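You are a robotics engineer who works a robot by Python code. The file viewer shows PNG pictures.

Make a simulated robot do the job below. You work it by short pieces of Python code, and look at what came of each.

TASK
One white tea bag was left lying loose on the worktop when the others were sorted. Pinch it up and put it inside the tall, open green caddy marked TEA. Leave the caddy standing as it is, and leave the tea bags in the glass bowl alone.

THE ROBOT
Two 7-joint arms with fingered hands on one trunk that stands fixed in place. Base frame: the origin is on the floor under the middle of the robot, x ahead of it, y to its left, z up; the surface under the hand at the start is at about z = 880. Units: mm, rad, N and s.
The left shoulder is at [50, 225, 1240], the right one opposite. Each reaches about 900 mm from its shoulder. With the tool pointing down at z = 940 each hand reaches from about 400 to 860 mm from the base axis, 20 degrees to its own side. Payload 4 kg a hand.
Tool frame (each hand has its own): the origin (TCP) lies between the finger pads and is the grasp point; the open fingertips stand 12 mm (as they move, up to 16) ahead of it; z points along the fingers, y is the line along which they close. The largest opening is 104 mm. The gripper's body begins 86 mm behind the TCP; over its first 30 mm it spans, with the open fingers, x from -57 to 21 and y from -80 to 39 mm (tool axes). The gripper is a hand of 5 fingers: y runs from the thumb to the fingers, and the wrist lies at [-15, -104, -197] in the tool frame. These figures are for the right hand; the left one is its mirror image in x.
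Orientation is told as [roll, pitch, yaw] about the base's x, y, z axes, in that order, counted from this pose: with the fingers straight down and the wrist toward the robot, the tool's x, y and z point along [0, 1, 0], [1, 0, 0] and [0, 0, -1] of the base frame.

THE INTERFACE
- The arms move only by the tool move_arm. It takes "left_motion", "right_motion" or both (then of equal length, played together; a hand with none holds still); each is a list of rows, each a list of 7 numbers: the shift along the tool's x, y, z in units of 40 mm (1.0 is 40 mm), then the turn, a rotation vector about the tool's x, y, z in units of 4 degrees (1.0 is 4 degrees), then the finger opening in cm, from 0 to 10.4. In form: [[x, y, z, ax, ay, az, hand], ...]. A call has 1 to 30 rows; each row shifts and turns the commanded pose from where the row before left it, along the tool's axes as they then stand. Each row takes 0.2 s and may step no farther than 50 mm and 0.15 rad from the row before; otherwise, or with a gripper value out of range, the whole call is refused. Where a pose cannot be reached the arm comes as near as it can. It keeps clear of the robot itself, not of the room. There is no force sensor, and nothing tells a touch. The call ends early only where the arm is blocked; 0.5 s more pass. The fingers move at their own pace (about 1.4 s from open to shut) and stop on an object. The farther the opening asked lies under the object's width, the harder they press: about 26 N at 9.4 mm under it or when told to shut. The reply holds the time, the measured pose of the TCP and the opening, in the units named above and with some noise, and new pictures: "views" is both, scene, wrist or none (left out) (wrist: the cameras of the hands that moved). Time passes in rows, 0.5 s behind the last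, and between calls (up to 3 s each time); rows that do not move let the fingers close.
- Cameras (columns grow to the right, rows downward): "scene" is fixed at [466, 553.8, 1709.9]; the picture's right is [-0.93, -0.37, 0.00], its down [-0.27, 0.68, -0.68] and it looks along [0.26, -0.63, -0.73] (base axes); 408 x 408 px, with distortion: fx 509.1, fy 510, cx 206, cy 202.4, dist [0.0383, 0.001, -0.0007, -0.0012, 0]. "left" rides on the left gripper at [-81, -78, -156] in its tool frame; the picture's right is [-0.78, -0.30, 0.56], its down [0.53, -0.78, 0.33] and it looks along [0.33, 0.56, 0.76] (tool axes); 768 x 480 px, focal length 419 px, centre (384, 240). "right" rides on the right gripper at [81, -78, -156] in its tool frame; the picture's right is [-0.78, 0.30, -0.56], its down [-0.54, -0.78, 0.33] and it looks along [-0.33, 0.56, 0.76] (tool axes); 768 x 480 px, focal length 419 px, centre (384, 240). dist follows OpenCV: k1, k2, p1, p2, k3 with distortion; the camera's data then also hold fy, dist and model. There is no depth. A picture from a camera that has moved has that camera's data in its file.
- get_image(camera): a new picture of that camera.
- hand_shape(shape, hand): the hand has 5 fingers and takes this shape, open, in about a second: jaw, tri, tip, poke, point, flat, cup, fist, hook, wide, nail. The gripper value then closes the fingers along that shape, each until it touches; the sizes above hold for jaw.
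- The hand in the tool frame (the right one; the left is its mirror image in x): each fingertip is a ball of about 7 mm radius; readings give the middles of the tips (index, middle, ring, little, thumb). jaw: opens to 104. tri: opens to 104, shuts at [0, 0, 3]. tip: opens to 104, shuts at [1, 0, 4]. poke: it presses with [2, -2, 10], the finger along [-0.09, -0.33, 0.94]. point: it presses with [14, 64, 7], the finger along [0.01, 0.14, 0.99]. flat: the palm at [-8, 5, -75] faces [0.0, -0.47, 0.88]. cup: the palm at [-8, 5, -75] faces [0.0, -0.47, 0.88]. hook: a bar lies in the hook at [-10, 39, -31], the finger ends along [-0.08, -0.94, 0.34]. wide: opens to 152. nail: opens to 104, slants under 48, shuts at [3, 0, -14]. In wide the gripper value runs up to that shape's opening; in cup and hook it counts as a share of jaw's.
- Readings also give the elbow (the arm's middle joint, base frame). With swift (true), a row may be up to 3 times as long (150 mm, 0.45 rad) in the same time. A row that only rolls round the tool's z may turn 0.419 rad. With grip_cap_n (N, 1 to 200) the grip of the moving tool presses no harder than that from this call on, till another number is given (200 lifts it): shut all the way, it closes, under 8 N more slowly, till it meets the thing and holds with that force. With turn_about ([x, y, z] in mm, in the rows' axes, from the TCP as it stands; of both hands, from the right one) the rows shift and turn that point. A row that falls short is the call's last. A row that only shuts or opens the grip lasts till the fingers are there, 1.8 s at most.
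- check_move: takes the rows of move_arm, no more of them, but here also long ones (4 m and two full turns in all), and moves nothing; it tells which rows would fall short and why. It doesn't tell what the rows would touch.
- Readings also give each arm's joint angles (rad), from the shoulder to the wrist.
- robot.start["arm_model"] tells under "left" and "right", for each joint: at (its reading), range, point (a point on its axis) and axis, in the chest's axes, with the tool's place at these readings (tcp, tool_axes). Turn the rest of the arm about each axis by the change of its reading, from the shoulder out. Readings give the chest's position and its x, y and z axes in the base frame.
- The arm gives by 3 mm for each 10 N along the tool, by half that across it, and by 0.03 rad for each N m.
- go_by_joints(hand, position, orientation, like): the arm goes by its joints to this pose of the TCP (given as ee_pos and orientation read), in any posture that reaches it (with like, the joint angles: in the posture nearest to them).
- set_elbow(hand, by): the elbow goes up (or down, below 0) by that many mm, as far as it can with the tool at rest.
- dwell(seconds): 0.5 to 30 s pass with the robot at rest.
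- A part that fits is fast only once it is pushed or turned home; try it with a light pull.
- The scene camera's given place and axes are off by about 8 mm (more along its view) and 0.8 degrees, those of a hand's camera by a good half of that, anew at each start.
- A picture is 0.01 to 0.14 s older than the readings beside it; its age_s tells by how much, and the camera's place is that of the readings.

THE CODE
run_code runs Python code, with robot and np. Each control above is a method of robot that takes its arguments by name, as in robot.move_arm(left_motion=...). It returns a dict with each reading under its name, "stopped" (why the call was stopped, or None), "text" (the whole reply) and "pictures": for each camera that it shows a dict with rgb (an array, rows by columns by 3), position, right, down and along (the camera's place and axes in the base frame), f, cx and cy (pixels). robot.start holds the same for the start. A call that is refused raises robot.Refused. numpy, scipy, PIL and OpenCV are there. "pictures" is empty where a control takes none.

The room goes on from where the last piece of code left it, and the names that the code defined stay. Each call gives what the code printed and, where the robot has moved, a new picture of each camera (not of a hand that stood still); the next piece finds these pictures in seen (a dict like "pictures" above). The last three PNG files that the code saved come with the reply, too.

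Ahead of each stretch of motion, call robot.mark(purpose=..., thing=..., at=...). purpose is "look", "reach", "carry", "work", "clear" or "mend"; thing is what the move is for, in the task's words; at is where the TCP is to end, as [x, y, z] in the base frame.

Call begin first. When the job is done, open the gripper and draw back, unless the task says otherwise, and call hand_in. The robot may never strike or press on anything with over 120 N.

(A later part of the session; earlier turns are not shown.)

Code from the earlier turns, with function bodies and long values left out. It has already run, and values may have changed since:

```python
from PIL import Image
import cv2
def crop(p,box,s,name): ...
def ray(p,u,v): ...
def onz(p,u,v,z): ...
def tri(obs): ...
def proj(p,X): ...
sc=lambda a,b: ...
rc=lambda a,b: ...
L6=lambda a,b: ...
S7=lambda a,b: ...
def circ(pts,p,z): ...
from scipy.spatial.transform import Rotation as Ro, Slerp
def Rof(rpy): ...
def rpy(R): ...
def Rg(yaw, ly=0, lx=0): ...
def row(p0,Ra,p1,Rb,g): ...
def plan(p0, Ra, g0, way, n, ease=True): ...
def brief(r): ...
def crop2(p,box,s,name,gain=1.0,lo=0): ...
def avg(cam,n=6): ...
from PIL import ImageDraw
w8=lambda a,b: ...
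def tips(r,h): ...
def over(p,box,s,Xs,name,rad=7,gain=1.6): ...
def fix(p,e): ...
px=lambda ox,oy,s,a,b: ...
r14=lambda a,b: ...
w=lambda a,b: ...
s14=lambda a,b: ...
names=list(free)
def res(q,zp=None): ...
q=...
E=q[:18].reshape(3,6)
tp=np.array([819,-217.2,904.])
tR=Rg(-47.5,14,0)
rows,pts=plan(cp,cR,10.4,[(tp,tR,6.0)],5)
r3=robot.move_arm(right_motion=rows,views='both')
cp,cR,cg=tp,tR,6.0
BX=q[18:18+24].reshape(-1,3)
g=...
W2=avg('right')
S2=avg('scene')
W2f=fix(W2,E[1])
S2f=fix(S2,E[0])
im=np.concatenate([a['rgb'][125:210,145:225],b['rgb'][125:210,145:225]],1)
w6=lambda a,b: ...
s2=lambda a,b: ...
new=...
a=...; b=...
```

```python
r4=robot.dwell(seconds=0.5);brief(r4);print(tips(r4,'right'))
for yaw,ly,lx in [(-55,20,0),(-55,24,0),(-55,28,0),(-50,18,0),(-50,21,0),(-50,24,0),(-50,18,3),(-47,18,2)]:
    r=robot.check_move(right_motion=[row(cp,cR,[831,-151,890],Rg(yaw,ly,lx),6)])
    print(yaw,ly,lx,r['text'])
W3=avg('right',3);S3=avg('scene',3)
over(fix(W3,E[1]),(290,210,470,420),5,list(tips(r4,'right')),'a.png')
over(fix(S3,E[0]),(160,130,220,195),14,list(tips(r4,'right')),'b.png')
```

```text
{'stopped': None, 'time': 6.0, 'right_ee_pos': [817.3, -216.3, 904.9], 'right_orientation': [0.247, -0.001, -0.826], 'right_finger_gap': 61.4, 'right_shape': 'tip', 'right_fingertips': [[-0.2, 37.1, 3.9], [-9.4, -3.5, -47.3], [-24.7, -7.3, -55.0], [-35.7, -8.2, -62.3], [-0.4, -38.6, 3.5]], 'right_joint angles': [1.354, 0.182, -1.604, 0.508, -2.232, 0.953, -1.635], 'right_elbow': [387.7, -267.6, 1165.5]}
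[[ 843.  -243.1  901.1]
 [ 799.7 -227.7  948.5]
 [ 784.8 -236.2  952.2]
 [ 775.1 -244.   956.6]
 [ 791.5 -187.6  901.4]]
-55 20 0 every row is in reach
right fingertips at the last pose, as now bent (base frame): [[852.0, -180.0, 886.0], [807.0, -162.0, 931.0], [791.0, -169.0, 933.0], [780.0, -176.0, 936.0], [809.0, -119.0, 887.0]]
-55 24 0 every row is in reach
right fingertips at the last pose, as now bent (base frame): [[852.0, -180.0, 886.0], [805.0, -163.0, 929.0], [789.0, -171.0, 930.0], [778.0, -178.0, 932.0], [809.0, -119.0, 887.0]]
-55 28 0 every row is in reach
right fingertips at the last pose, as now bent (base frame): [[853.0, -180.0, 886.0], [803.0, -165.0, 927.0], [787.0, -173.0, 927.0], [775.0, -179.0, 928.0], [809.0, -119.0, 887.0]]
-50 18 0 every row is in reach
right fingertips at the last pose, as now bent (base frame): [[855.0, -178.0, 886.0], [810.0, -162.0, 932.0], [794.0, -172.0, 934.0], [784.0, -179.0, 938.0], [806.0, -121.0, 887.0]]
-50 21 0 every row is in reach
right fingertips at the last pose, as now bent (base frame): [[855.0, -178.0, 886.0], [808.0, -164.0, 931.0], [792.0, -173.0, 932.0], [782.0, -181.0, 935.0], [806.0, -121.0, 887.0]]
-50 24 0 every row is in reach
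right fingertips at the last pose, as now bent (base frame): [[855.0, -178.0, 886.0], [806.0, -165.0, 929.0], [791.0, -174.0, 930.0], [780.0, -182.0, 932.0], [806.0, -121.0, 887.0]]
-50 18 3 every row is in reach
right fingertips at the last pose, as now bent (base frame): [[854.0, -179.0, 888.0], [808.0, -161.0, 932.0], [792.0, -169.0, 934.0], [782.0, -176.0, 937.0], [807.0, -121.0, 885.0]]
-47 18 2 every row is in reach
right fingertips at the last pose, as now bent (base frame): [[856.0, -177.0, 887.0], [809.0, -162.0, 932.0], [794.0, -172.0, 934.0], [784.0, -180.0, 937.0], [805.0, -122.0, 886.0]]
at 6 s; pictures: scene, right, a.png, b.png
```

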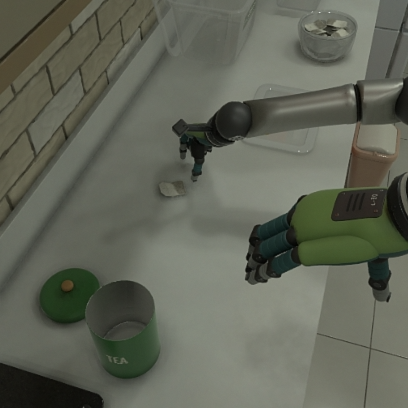

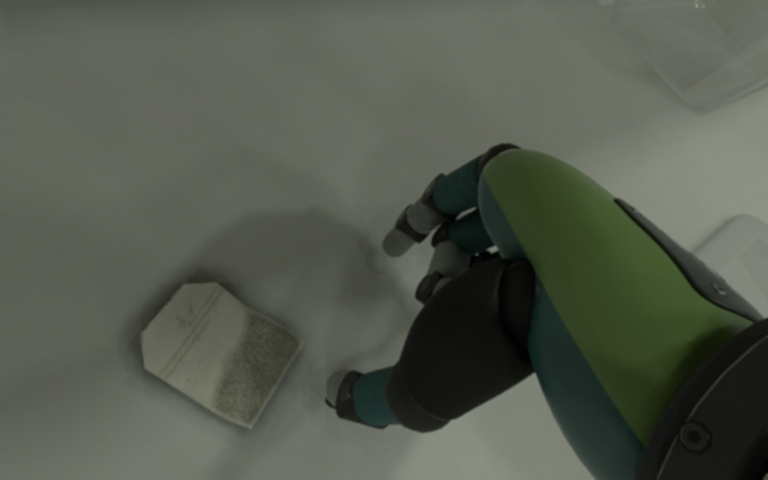

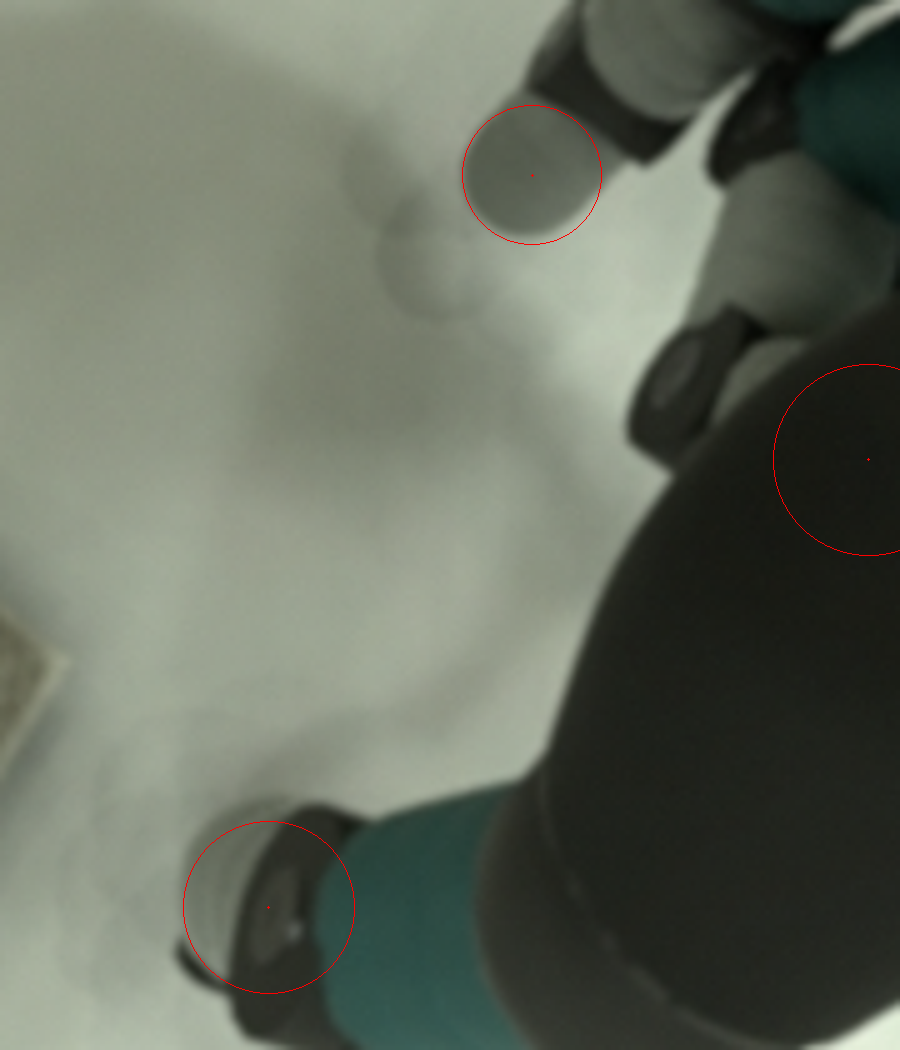

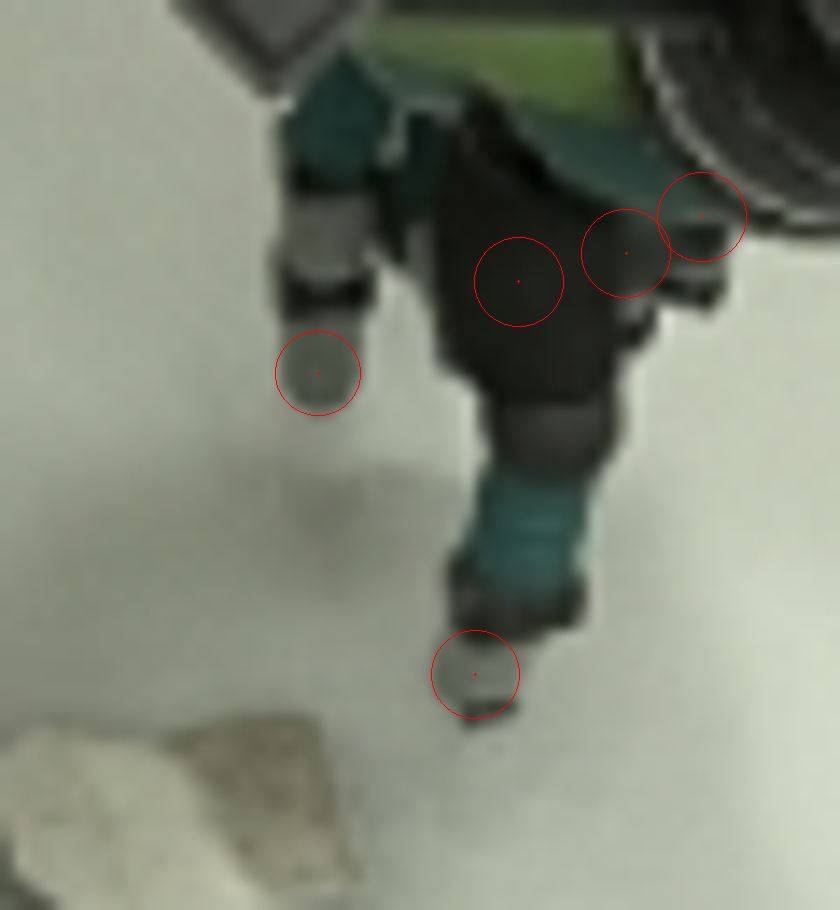

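```python
def rows_through(p0,Ra,seq):
    rows=[];p=np.array(p0,float);R=Ra
    for q_,Q_,g in seq:
        rows.append(row(p,R,q_,Q_,g));p=np.array(q_,float);R=Q_
    return rows
tR=Rg(-54,22,0); sl=Slerp([0,1],Ro.from_matrix([cR,tR]))
pp=[(820,-207,912),(823,-190,917),(827,-171,917),(831,-157,912),(832.5,-152.5,904),(832.7,-152.2,897),(832.7,-152.2,893.5)]
seq=[(p,sl(s).as_matrix(),6.0) for p,s in zip(pp,[.15,.4,.68,.9,1,1,1])]
rows=rows_through(cp,cR,seq)
c=robot.check_move(right_motion=rows);print(c['text'])
if 'every row is in reach' in c['text']:
    robot.mark(purpose='mend',thing='loose white tea bag',at=[832,-152,893])
    r5=robot.move_arm(right_motion=rows,grip_cap_n=4,views='both');brief(r5);cp,cR=np.array(pp[-1]),tR
    print(tips(r5,'right'))
    W4=avg('right',4);S4=avg('scene',4)
    crop2(W4,(280,200,480,430),5,'a.png',2.0,20)
    crop2(S4,(145,155,205,215),14,'b.png',1.8,20)
```

```text
every row is in reach
right fingertips at the last pose, as now bent (base frame): [[855.0, -181.0, 890.0], [808.0, -164.0, 934.0], [792.0, -172.0, 935.0], [781.0, -179.0, 937.0], [810.0, -121.0, 891.0]]
{'stopped': None, 'time': 8.0, 'right_ee_pos': [831.1, -152.3, 893.8], 'right_orientation': [0.382, -0.006, -0.942], 'right_finger_gap': 61.4, 'right_shape': 'tip', 'right_fingertips': [[-0.2, 37.1, 3.9], [-9.4, -3.5, -47.3], [-24.7, -7.3, -55.0], [-35.7, -8.2, -62.3], [-0.4, -38.6, 3.5]], 'right_joint angles': [1.319, -0.024, -1.611, 0.272, -2.283, 0.873, -1.44], 'right_elbow': [387.2, -195.3, 1152.3]}
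[[ 854.  -181.6  890.3]
 [ 807.6 -164.8  934.2]
 [ 791.5 -171.7  935.6]
 [ 780.5 -178.6  938.3]
 [ 809.2 -120.6  890.2]]
at 8 s; pictures: scene, right, a.png, b.png
```

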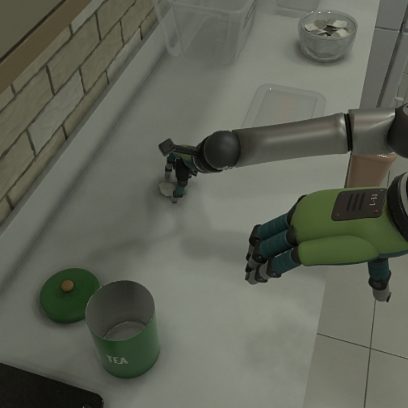

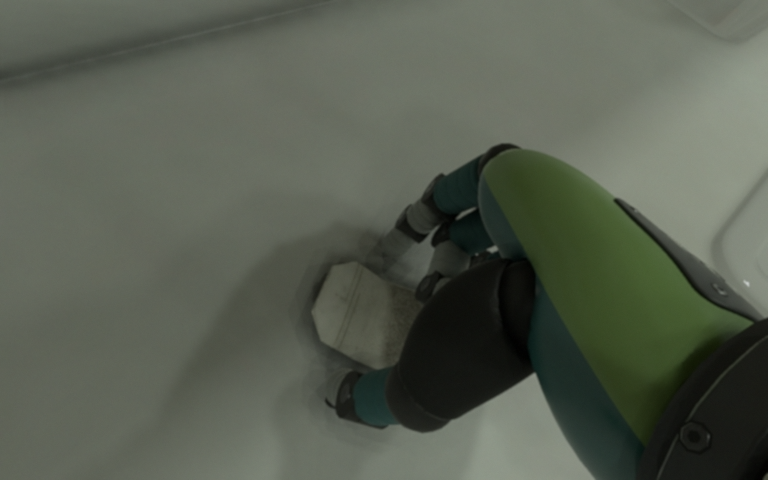

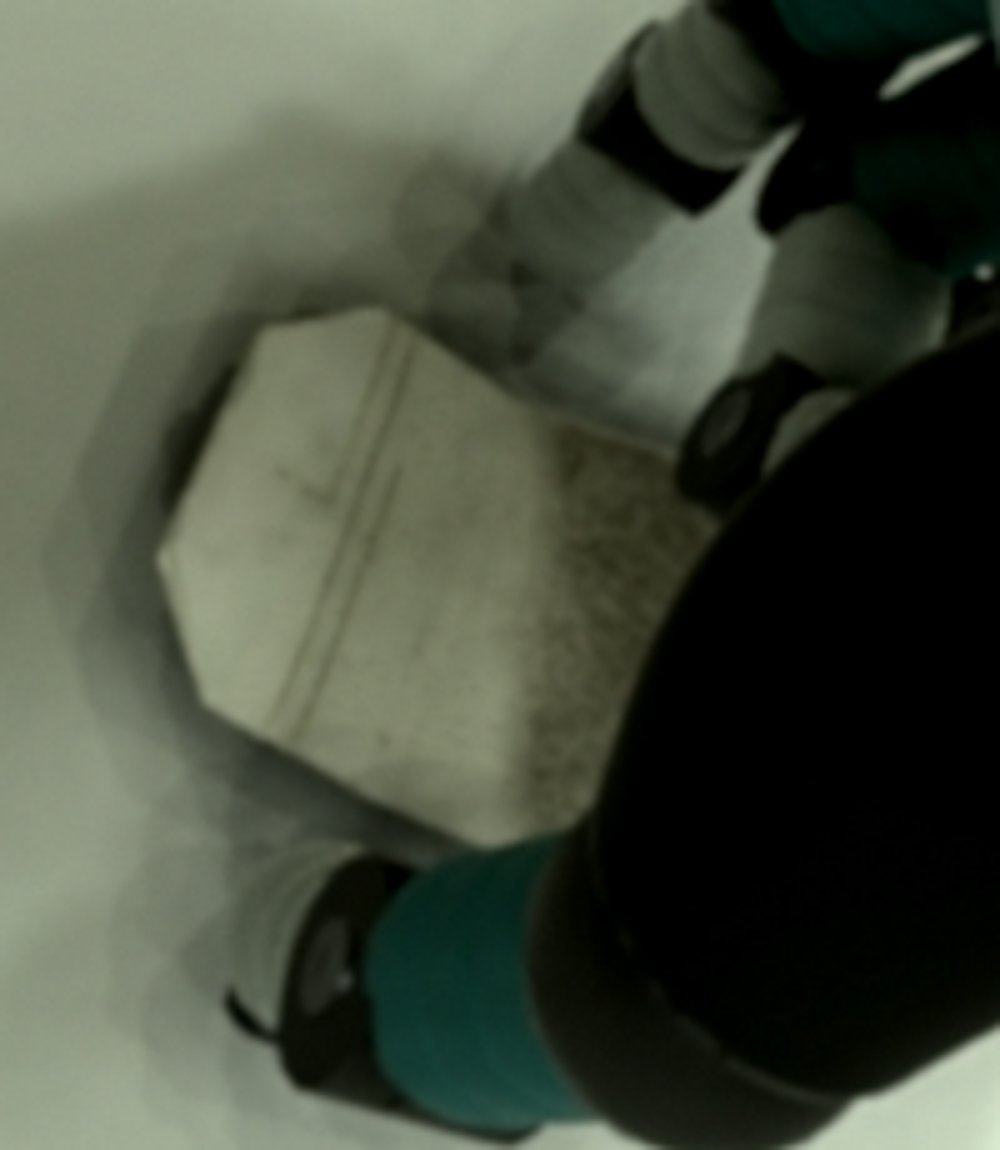

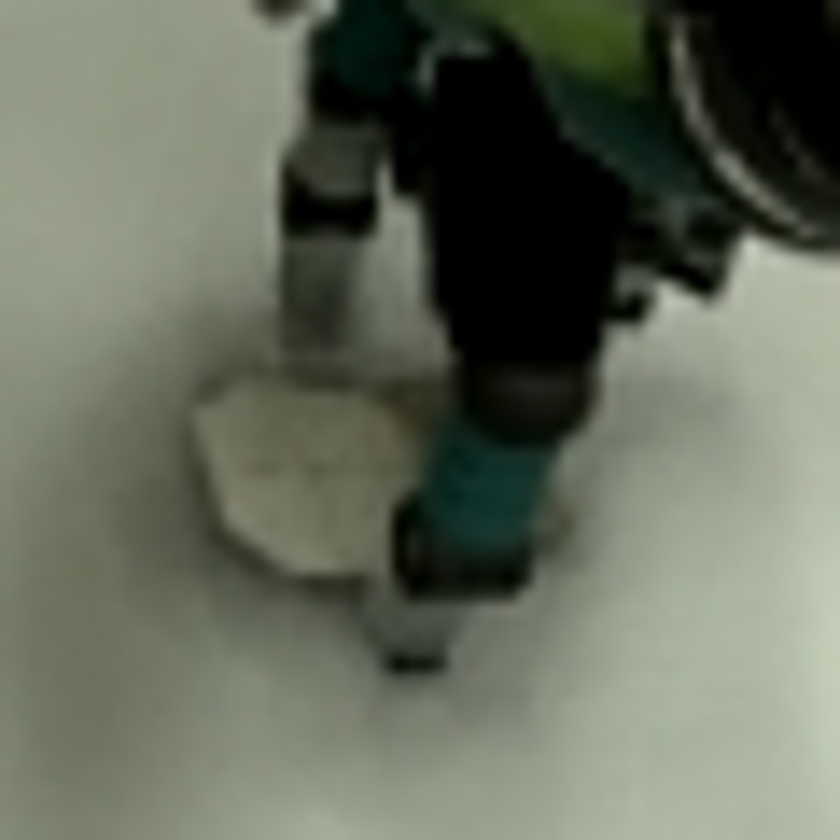

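```python
W4f=fix(W4,E[1])
w5=lambda a,b:px(280,200,5,a,b)
n4={'sh+y':w5(203,700),'top+y':w5(156,555),'top-y':w5(262,325),'sh-y':w5(378,306)}
for k in n4: print(k,*tri([(W2f,*new[k][0]),(W4f,*n4[k])]),*tri([(W2f,*new[k][0]),(W4f,*n4[k]),(S2f,*new[k][1])]))
def enh(p,box,s,name,lo,hi):
    a=np.clip((p['rgb'].mean(2)-lo)/(hi-lo)*255,0,255).astype('uint8')
    im=Image.fromarray(a).crop(box); im.resize((im.width*s,im.height*s),Image.BICUBIC).save(name)
enh(W4,(340,200,440,300),9,'a.png',35,105)
enh(W3,(340,200,440,300),9,'b.png',55,125)
for X in (tips(r5,'right')[0],):
    for z in (X[2],885,881,877): print(z,(proj(W4f,[X[0],X[1],z])+.5-[340,200])*9)
for X in (tips(r4,'right')[0],):
    for z in (X[2],885,881,877): print(z,(proj(fix(W3,E[1]),[X[0],X[1],z])+.5-[340,200])*9)
```

```text
sh+y [ 833.2 -123.8  888.2] [0.3, 0.3] [ 832.4 -123.7  890.9] [0.5, 0.6, 0.4]
top+y [ 845.6 -126.1  892.3] [0.4, 0.4] [ 844.6 -126.   894.6] [0.8, 0.5, 0.8]
top-y [ 860.2 -146.3  891.7] [0.4, 0.4] [ 858.9 -145.7  895.4] [0.5, 0.8, 0.3]
sh-y [ 858.3 -159.3  886.7] [0.4, 0.4] [ 855.7 -157.5  894.5] [0.9, 1.5, 0.7]
890.3292180776951 [515.7 403.5]
885 [492.8 449.1]
881 [476.3 482.1]
877 [460.2 514.1]
901.106566624225 [507.7 405.2]
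885 [408.3 522. ]
881 [385.5 548.9]
877 [363.3 575. ]
at 8 s; pictures: a.png, b.png
```

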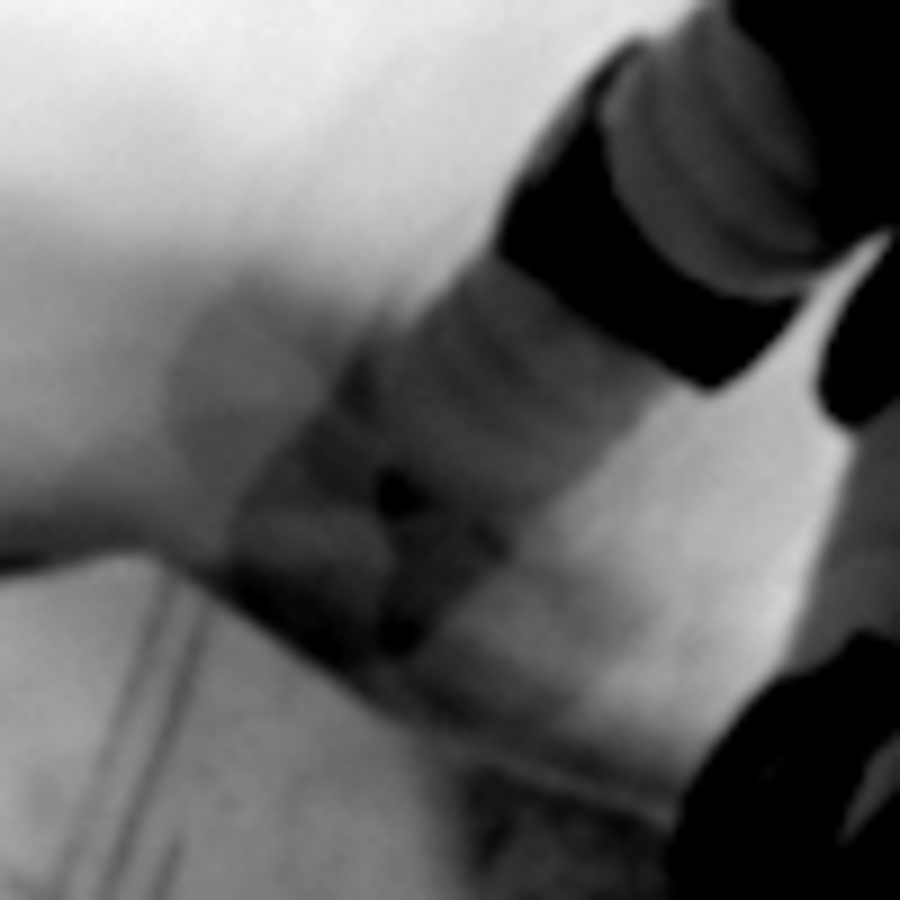

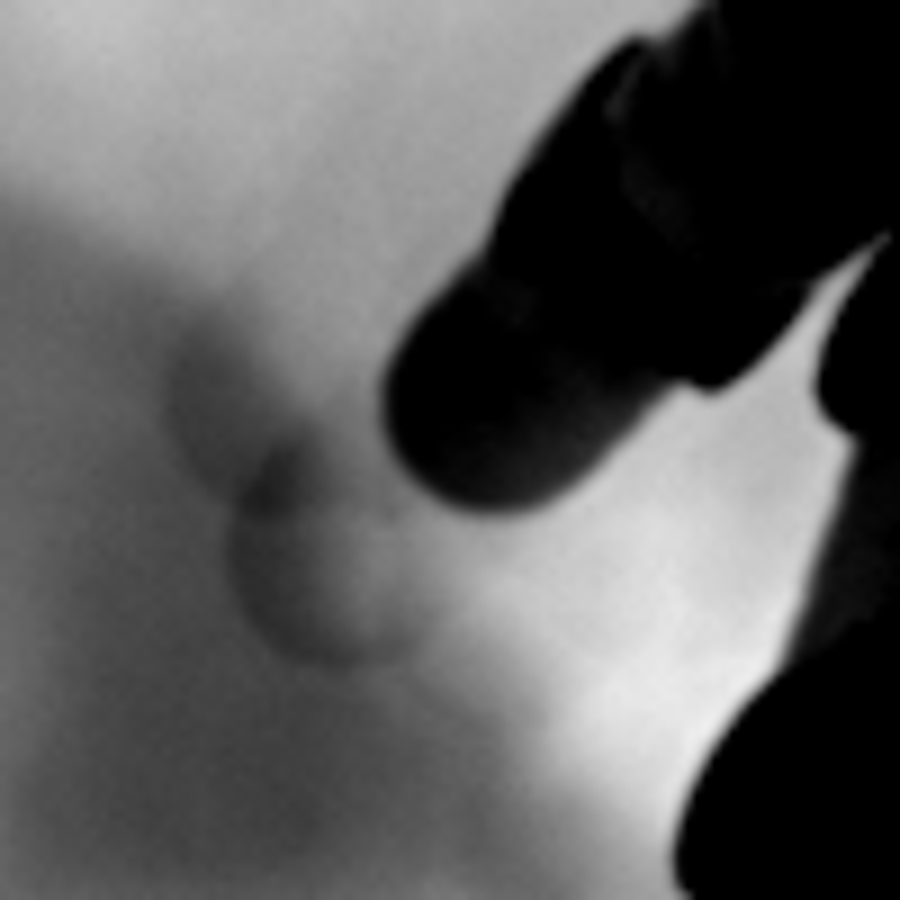

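```python
tp=cp+[0.2,0.5,-1.6]
rows=[row(cp,cR,tp,cR,6.0),[0,0,0,0,0,0,0.0]]
robot.mark(purpose='reach',thing='loose white tea bag',at=[832,-152,892])
r6=robot.move_arm(right_motion=rows,grip_cap_n=4,views='both');brief(r6);cp=tp
print(tips(r6,'right'))
W5=avg('right',3);S5=avg('scene',3)
crop2(W5,(280,200,480,430),5,'a.png',2.0,20)
crop2(S5,(145,155,205,215),14,'b.png',1.8,20)
```

```text
{'stopped': None, 'time': 9.5, 'right_ee_pos': [831.9, -150.4, 892.7], 'right_orientation': [0.383, 0.0, -0.937], 'right_finger_gap': 33.7, 'right_shape': 'tip', 'right_fingertips': [[0.2, 20.9, 3.9], [-9.4, -3.5, -47.3], [-24.7, -7.3, -55.0], [-35.7, -8.2, -62.3], [0.8, -29.5, 2.6]], 'right_joint angles': [1.318, -0.045, -1.602, 0.23, -2.271, 0.859, -1.466], 'right_elbow': [390.2, -186.6, 1153.2]}
[[ 845.6 -166.3  889.2]
 [ 808.6 -163.2  933.1]
 [ 792.6 -170.3  934.5]
 [ 781.6 -177.2  937.1]
 [ 815.8 -125.6  890.6]]
at 10 s; pictures: scene, right, a.png, b.png
```

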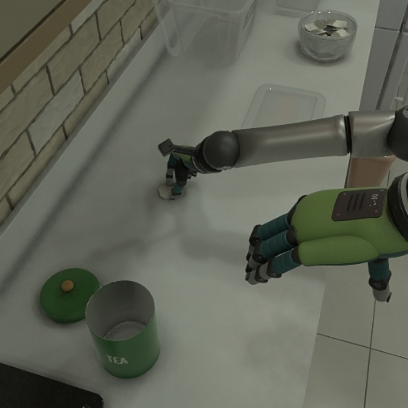

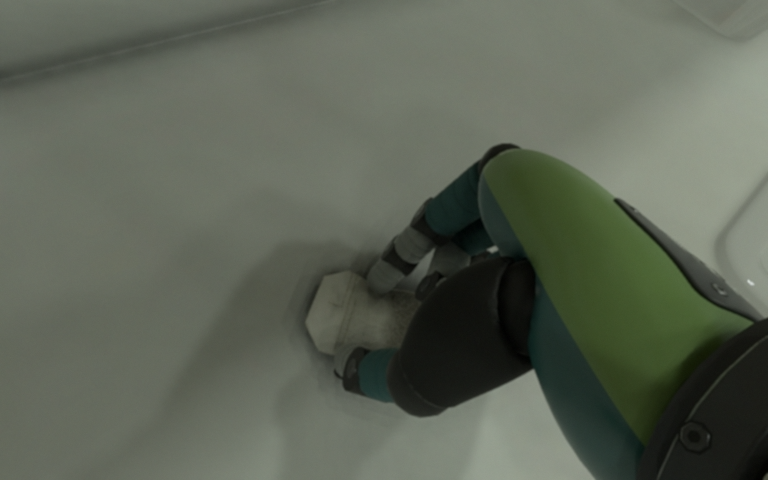

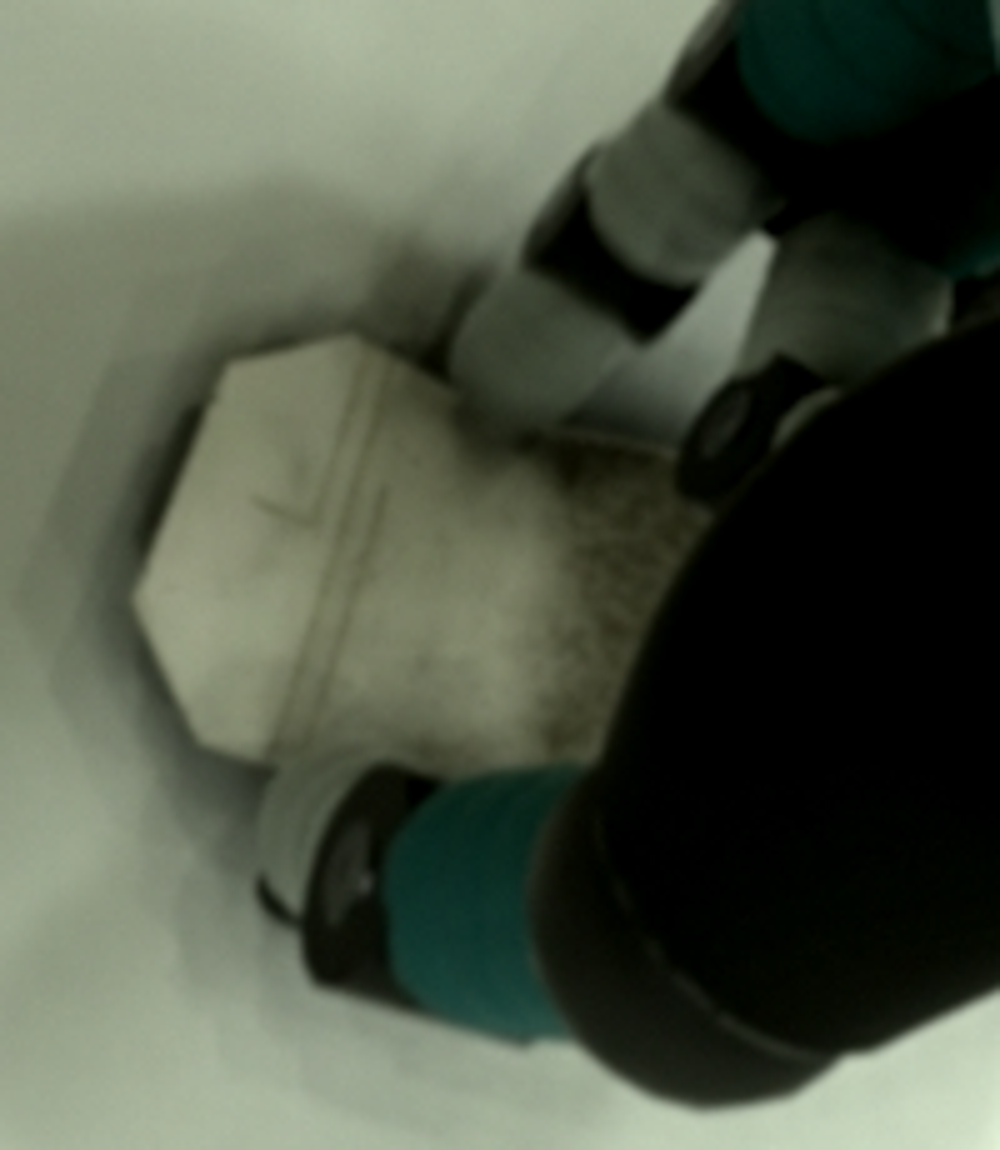

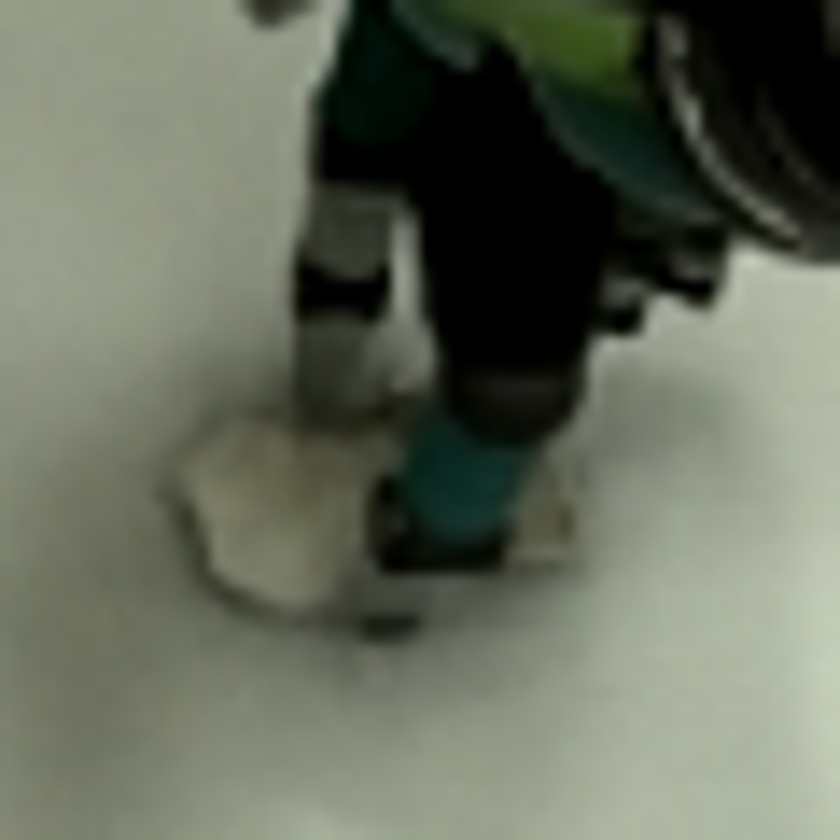

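```python
seq=[(cp+d,cR,0.0) for d in ([0,0,5],[-1,0,13],[-3,1,25],[-6,3,40],[-10,6,55])]
rows=rows_through(cp,cR,seq)
robot.mark(purpose='carry',thing='loose white tea bag',at=seq[-1][0].tolist())
r7=robot.move_arm(right_motion=rows,views='both');brief(r7);cp=seq[-1][0]
W6=avg('right',3);S6=avg('scene',3)
crop2(W6,(280,130,560,450),4,'a.png',1.9,10)
crop2(S6,(135,115,225,205),12,'b.png',1.8,10)
```

```text
{'stopped': None, 'time': 11.3, 'right_ee_pos': [823.3, -146.1, 947.1], 'right_orientation': [0.384, 0.0, -0.942], 'right_finger_gap': 0.0, 'right_shape': 'tip', 'right_fingertips': [[2.3, 3.0, 4.2], [-9.6, -3.2, -50.3], [-24.9, -7.3, -57.7], [-36.7, -8.1, -64.8], [0.3, -7.4, 3.3]], 'right_joint angles': [1.408, 0.124, -1.628, 0.607, -2.299, 1.045, -1.328], 'right_elbow': [395.3, -248.4, 1181.6]}
at 11 s; pictures: scene, right, a.png, b.png
```

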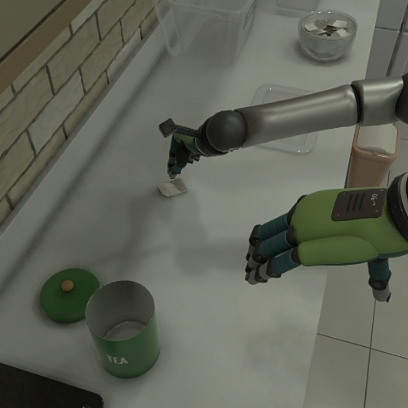

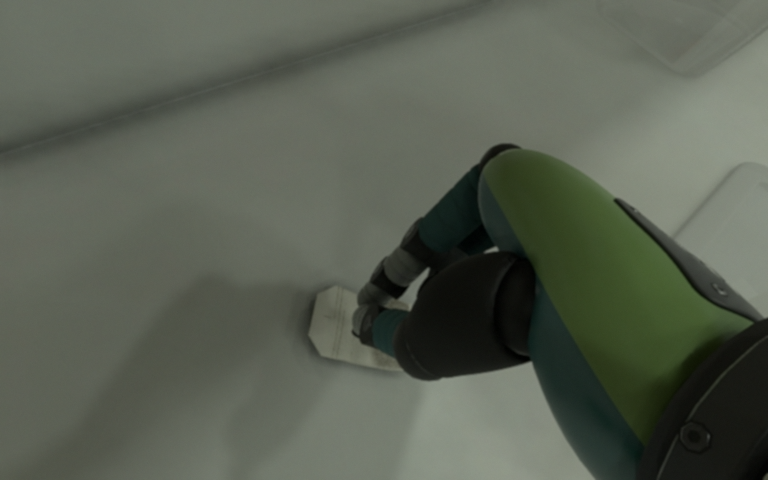

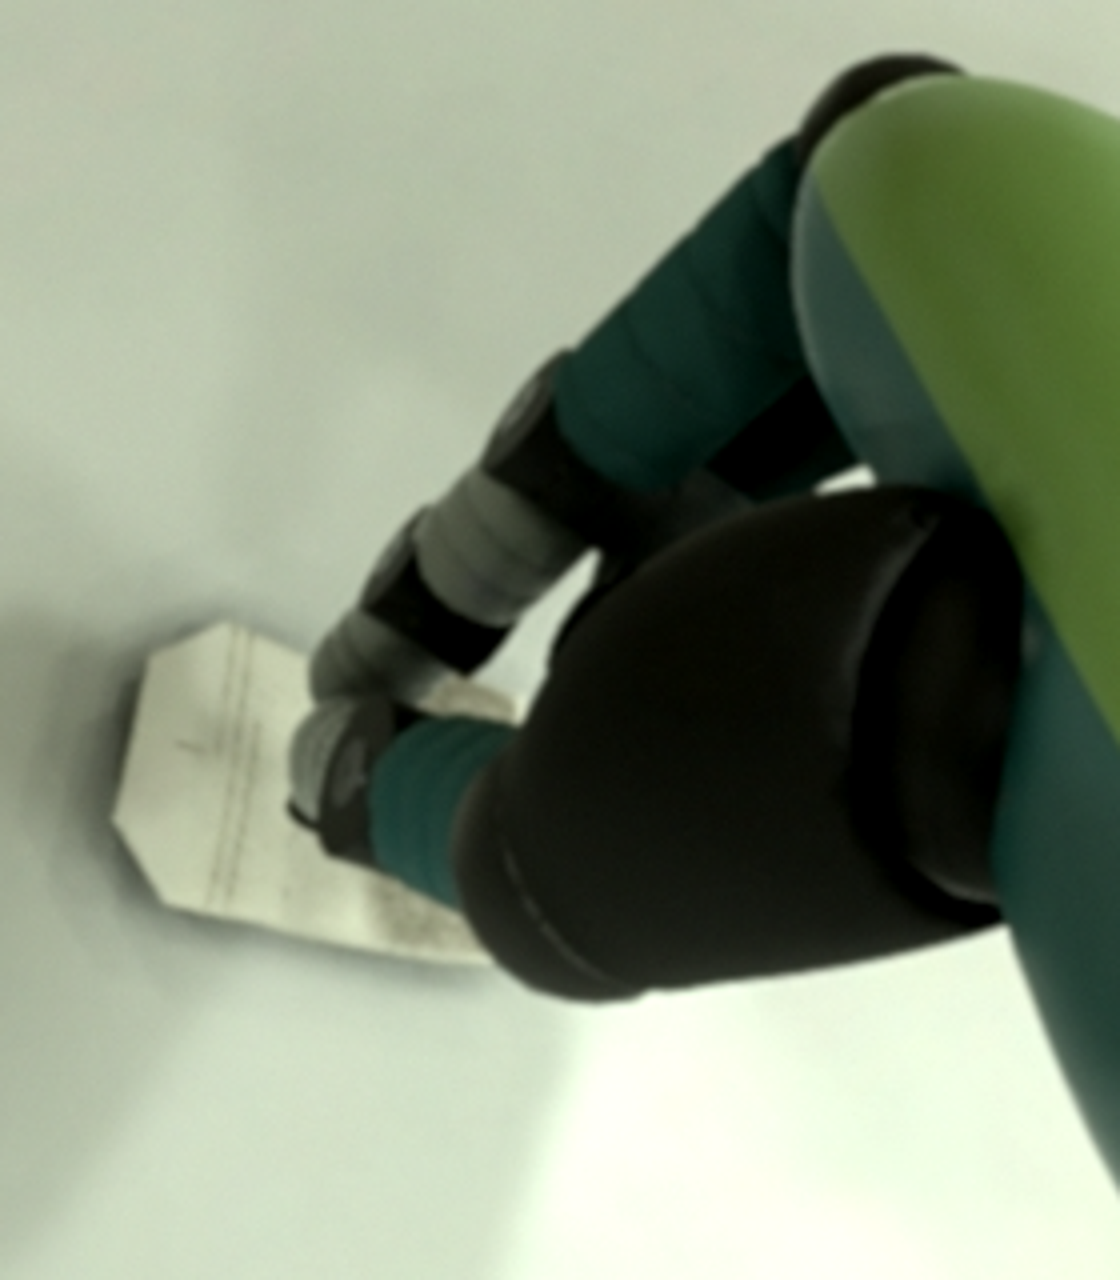

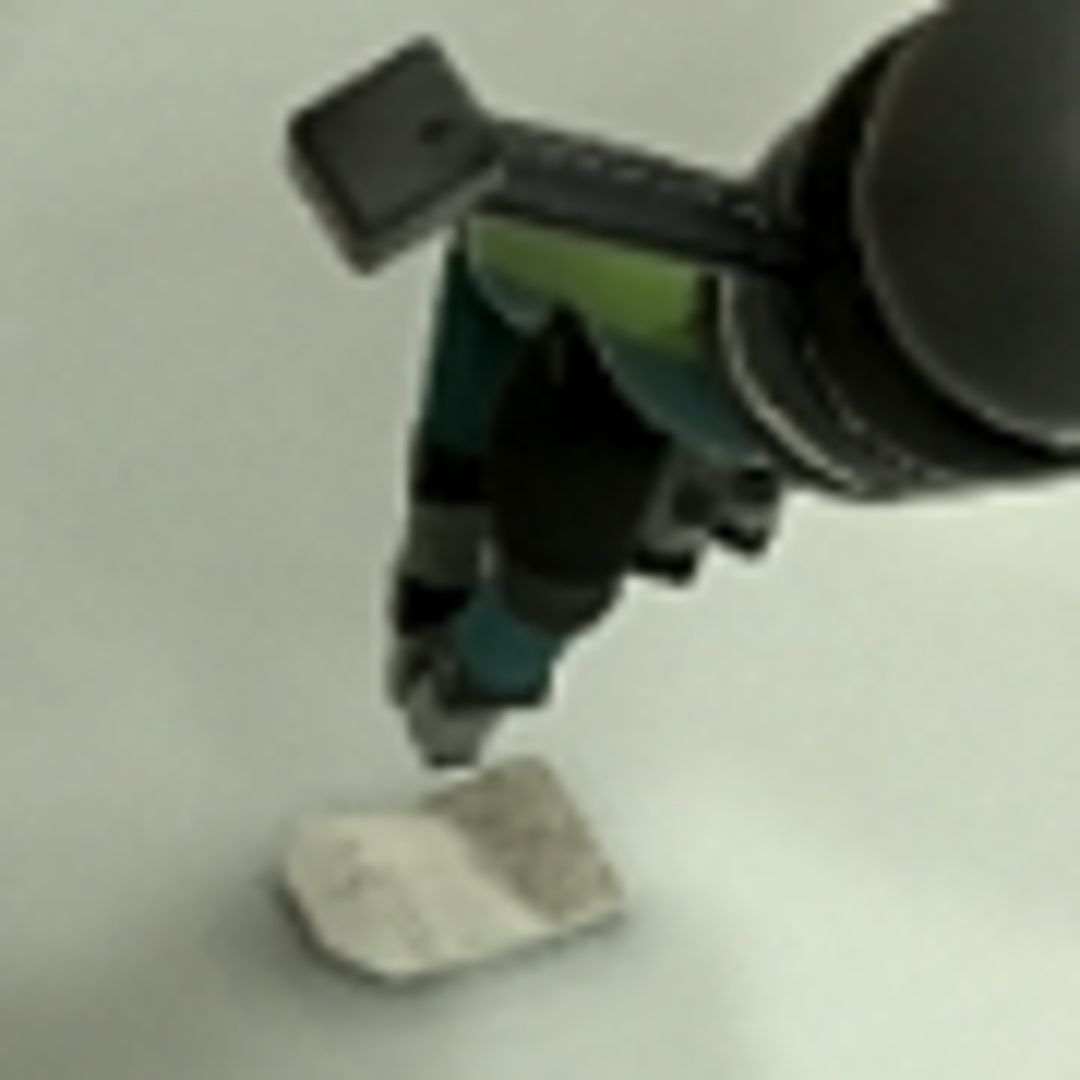

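```python
W6=avg('right',6);S6=avg('scene',10)
W6f=fix(W6,E[1]);S6f=fix(S6,E[0])
crop2(W6,(300,275,420,385),9,'a.png',2.2,40)
crop2(S6,(150,168,196,204),22,'b.png',2.4,50)
crop2(W5,(295,255,435,375),8,'c.png',3.0,30)
```

```text
at 11 s; pictures: a.png, b.png, c.png
```

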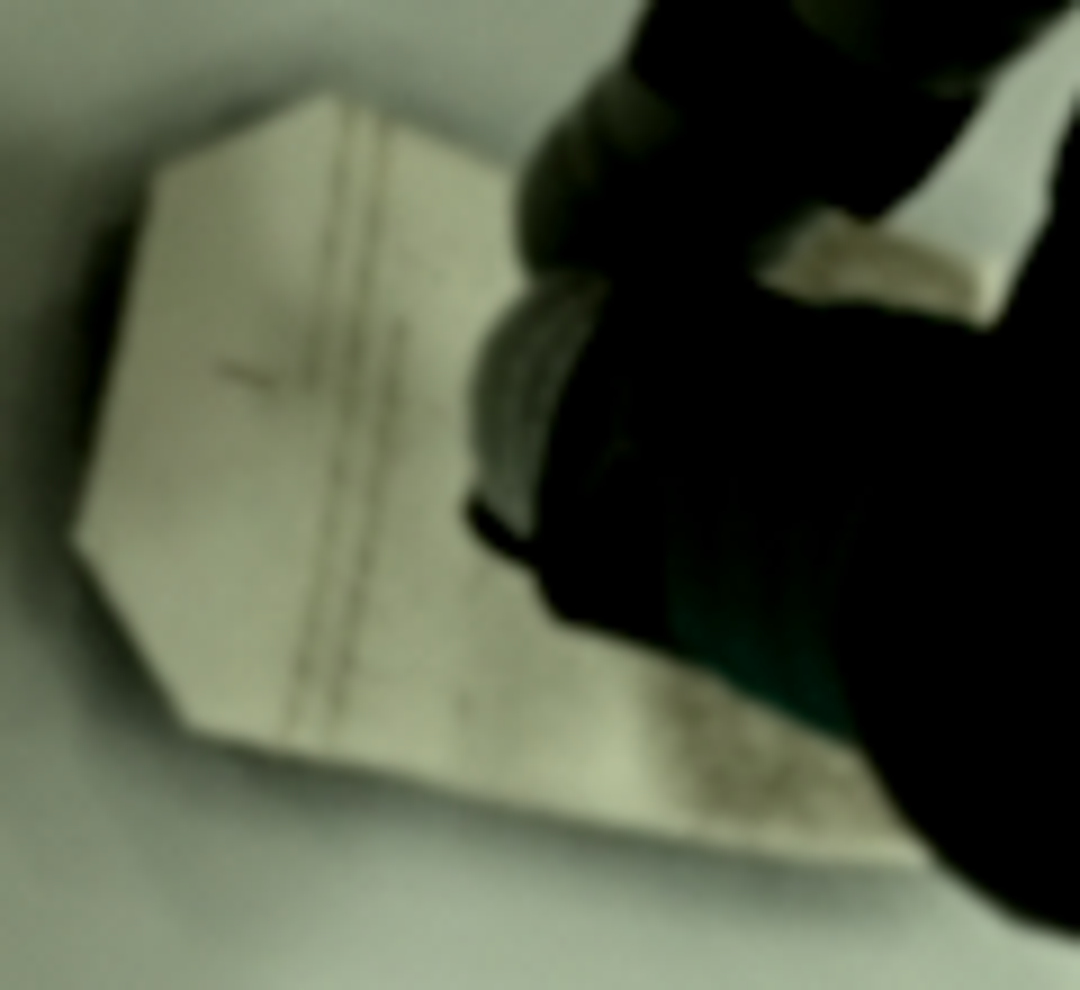

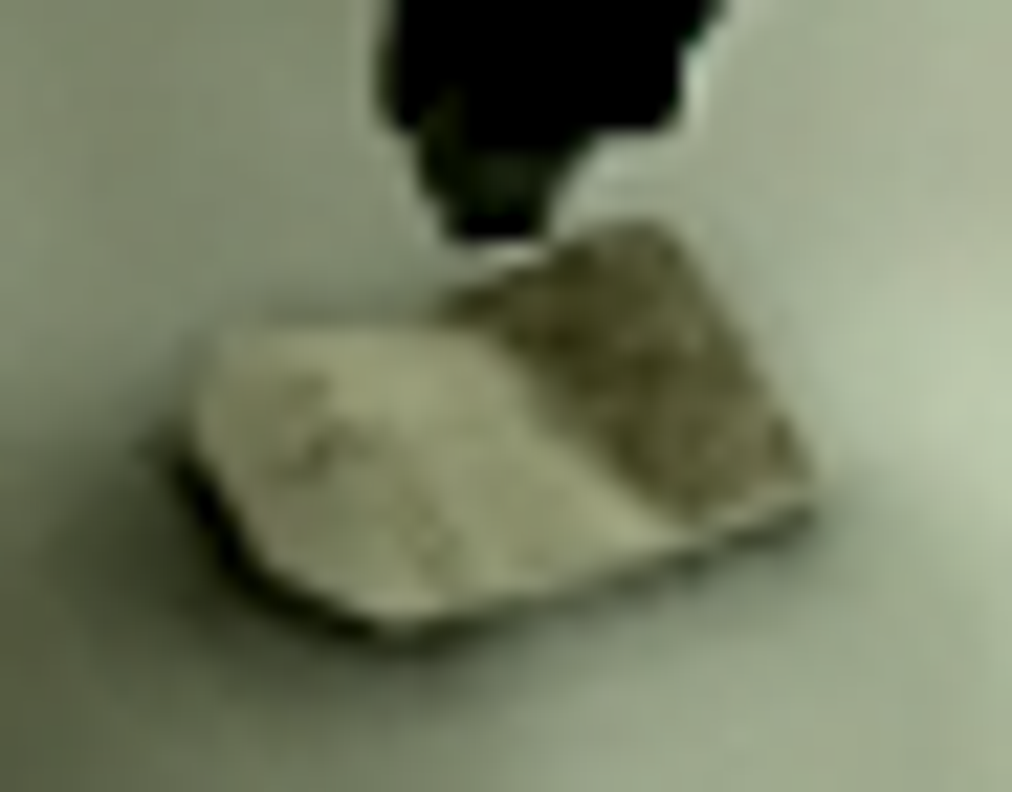

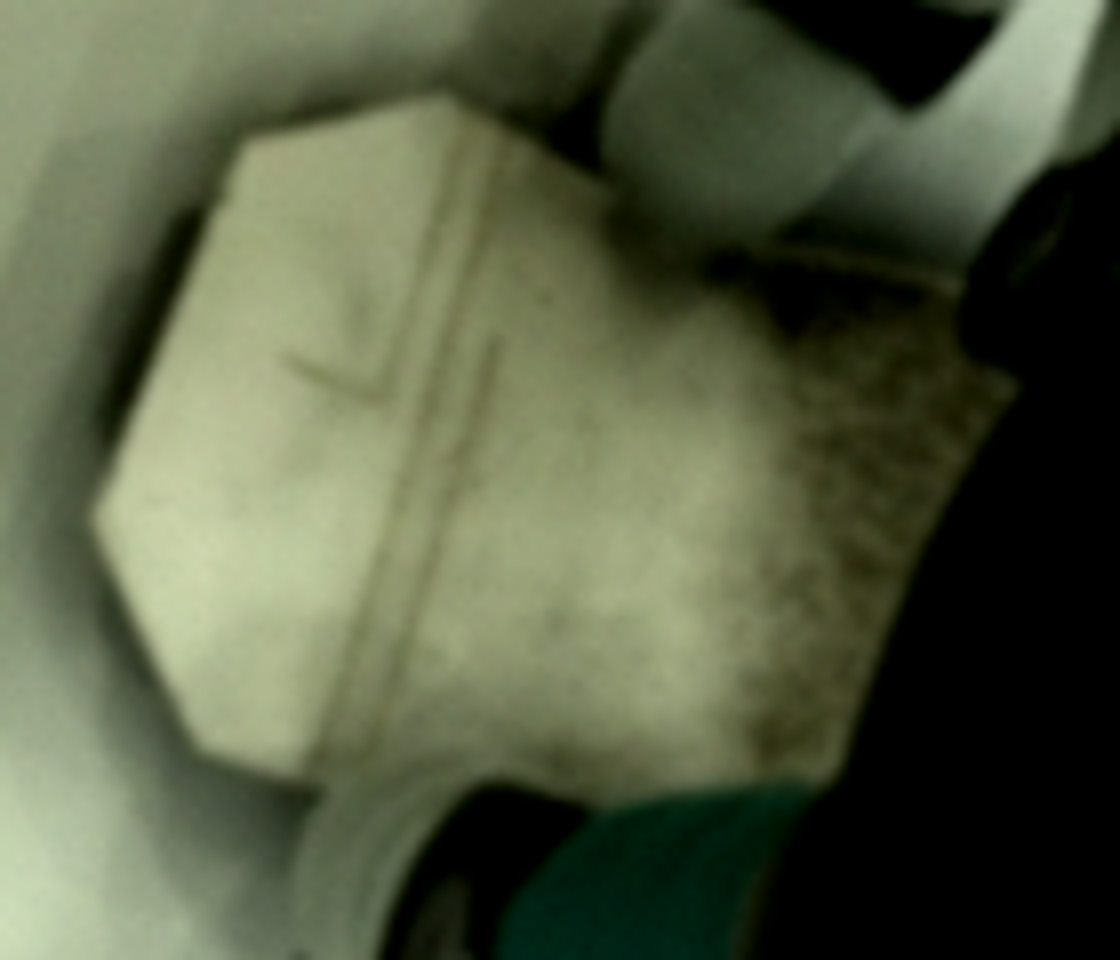

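```python
w9=lambda a,b:px(300,275,9,a,b); s22=lambda a,b:px(150,168,22,a,b)
n6={'bot-y':(w9(1005,265),s22(665,215)),'sh+y':(w9(188,730),s22(392,625)),'top+y':(w9(72,540),s22(262,562)),'top-y':(w9(155,168),s22(185,412)),'sh-y':(w9(332,90),s22(228,325))}
zz=dict(zip(names,BX[:,2]))
for k,(a,b) in n6.items(): print(k,*tri([(W6f,*a),(S6f,*b)]),onz(W6f,*a,zz[k]))
print('bot+y',onz(S6f,*s22(818,505),885),'mid+y',onz(S6f,*s22(685,545),886.5),onz(W6f,*w9(640,828),886.5),'mid-y',onz(S6f,*s22(440,310),887))
W5f=fix(W5,E[1])
for k,u in {'sh+y':(198,745),'top+y':(90,518),'top-y':(245,142),'sh-y':(445,92)}.items(): print('pinched',k,onz(W5f,*px(295,255,8,*u),zz[k]))
for yaw,ly in [(-42,10),(-42,12),(-42,14),(-42,16),(-42,18),(-42,20),(-42,22)]:
    r=robot.check_move(right_motion=[row(cp,cR,[835,-142,889],Rg(yaw,ly,0),6)])
    print(yaw,ly,r['text'].split('\n')[0])
```

```text
bot-y [ 825.6 -188.6  889.3] [0.3, 0.3] [ 825.7 -189.9  887. ]
sh+y [ 827.6 -125.   890.2] [0.2, 0.2] [ 827.9 -125.   889.8]
top+y [ 840.5 -123.9  895.4] [0.1, 0.1] [ 840.3 -123.7  896.1]
top-y [ 858.7 -141.7  892.9] [0.9, 0.9] [ 858.6 -140.7  895.8]
sh-y [ 858.6 -154.3  893.1] [0.3, 0.3] [ 858.4 -154.4  892.9]
bot+y [ 796.7 -160.2  885. ] mid+y [ 806.3 -148.9  886.5] [ 808.1 -146.3  886.5] mid-y [ 842.6 -169.5  887. ]
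pinched sh+y [ 830.5 -118.4  889.8]
pinched top+y [ 842.4 -118.5  896.1]
pinched top-y [ 857.1 -137.   895.8]
pinched sh-y [ 855.1 -149.8  892.9]
-42 10 right hand would fall short: row 1 (row 1: the arm is stretched; short by 27.0 mm and 0.14 rad; no clear posture reaches the last pose from here)
-42 12 right hand would fall short: row 1 (row 1: the arm is stretched; short by 23.0 mm and 0.105 rad; no clear posture reaches the last pose from here)
-42 14 right hand would fall short: row 1 (row 1: the arm is stretched; short by 18.0 mm and 0.07 rad; no clear posture reaches the last pose from here)
-42 16 right hand would fall short: row 1 (row 1: the arm is stretched; short by 12.0 mm and 0.052 rad; no clear posture reaches the last pose from here)
-42 18 right hand would fall short: row 1 (row 1: joint 4 at its end (1 is at the shoulder); short by 5.0 mm and 0.017 rad; no clear posture reaches the last pose from here)
-42 20 every row is in reach
-42 22 every row is in reach
at 11 s; pictures: scene
```

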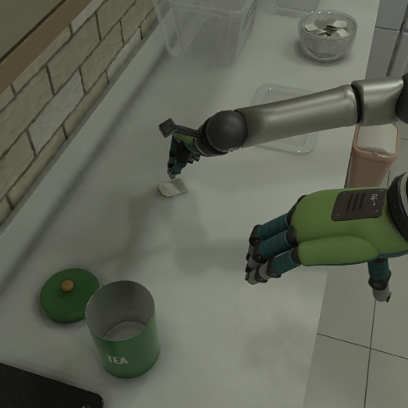

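```python
A4=np.array([n4[k] for k in ('sh+y','top+y','top-y','sh-y')]);A5=np.array([px(295,255,8,*u) for u in [(198,745),(90,518),(245,142),(445,92)]])
M,_=cv2.estimateAffinePartial2D(A4.astype('f4'),A5.astype('f4'),method=cv2.LMEDS);print(M.round(3).tolist(),(A4@M[:,:2].T+M[:,2]-A5).round(2).tolist())
wa=cv2.warpAffine(W4['rgb'].astype('f4'),M,(768,480),flags=cv2.INTER_CUBIC)
def hp(a):
    g=a.mean(2).astype('f4');return np.clip((g-25)*2.9,0,255)
im=np.concatenate([hp(wa)[255:385,295:435],hp(W5['rgb'])[255:385,295:435]],1)
I=Image.fromarray(im.astype('uint8')).resize((1680,780),Image.BICUBIC).convert('RGB');d=ImageDraw.Draw(I)
for x in range(0,840,120):
    for o in(0,840): d.line([x+o,0,x+o,780],fill=(255,0,0))
for y in range(0,780,120): d.line([0,y,1680,y],fill=(255,0,0))
I.save('a.png')
im=np.concatenate([S4['rgb'][165:210,150:200],S5['rgb'][165:210,150:200]],1)
Image.fromarray(np.clip((im-20)*2.2,0,255).astype('uint8')).resize((1600,720),Image.BICUBIC).save('b.png')
```

```text
[[1.013, 0.06, -26.428], [-0.06, 1.013, 23.456]] [[-0.91, 0.52], [1.32, 0.08], [0.65, -0.8], [-1.07, 0.2]]
at 11 s; pictures: a.png, b.png
```

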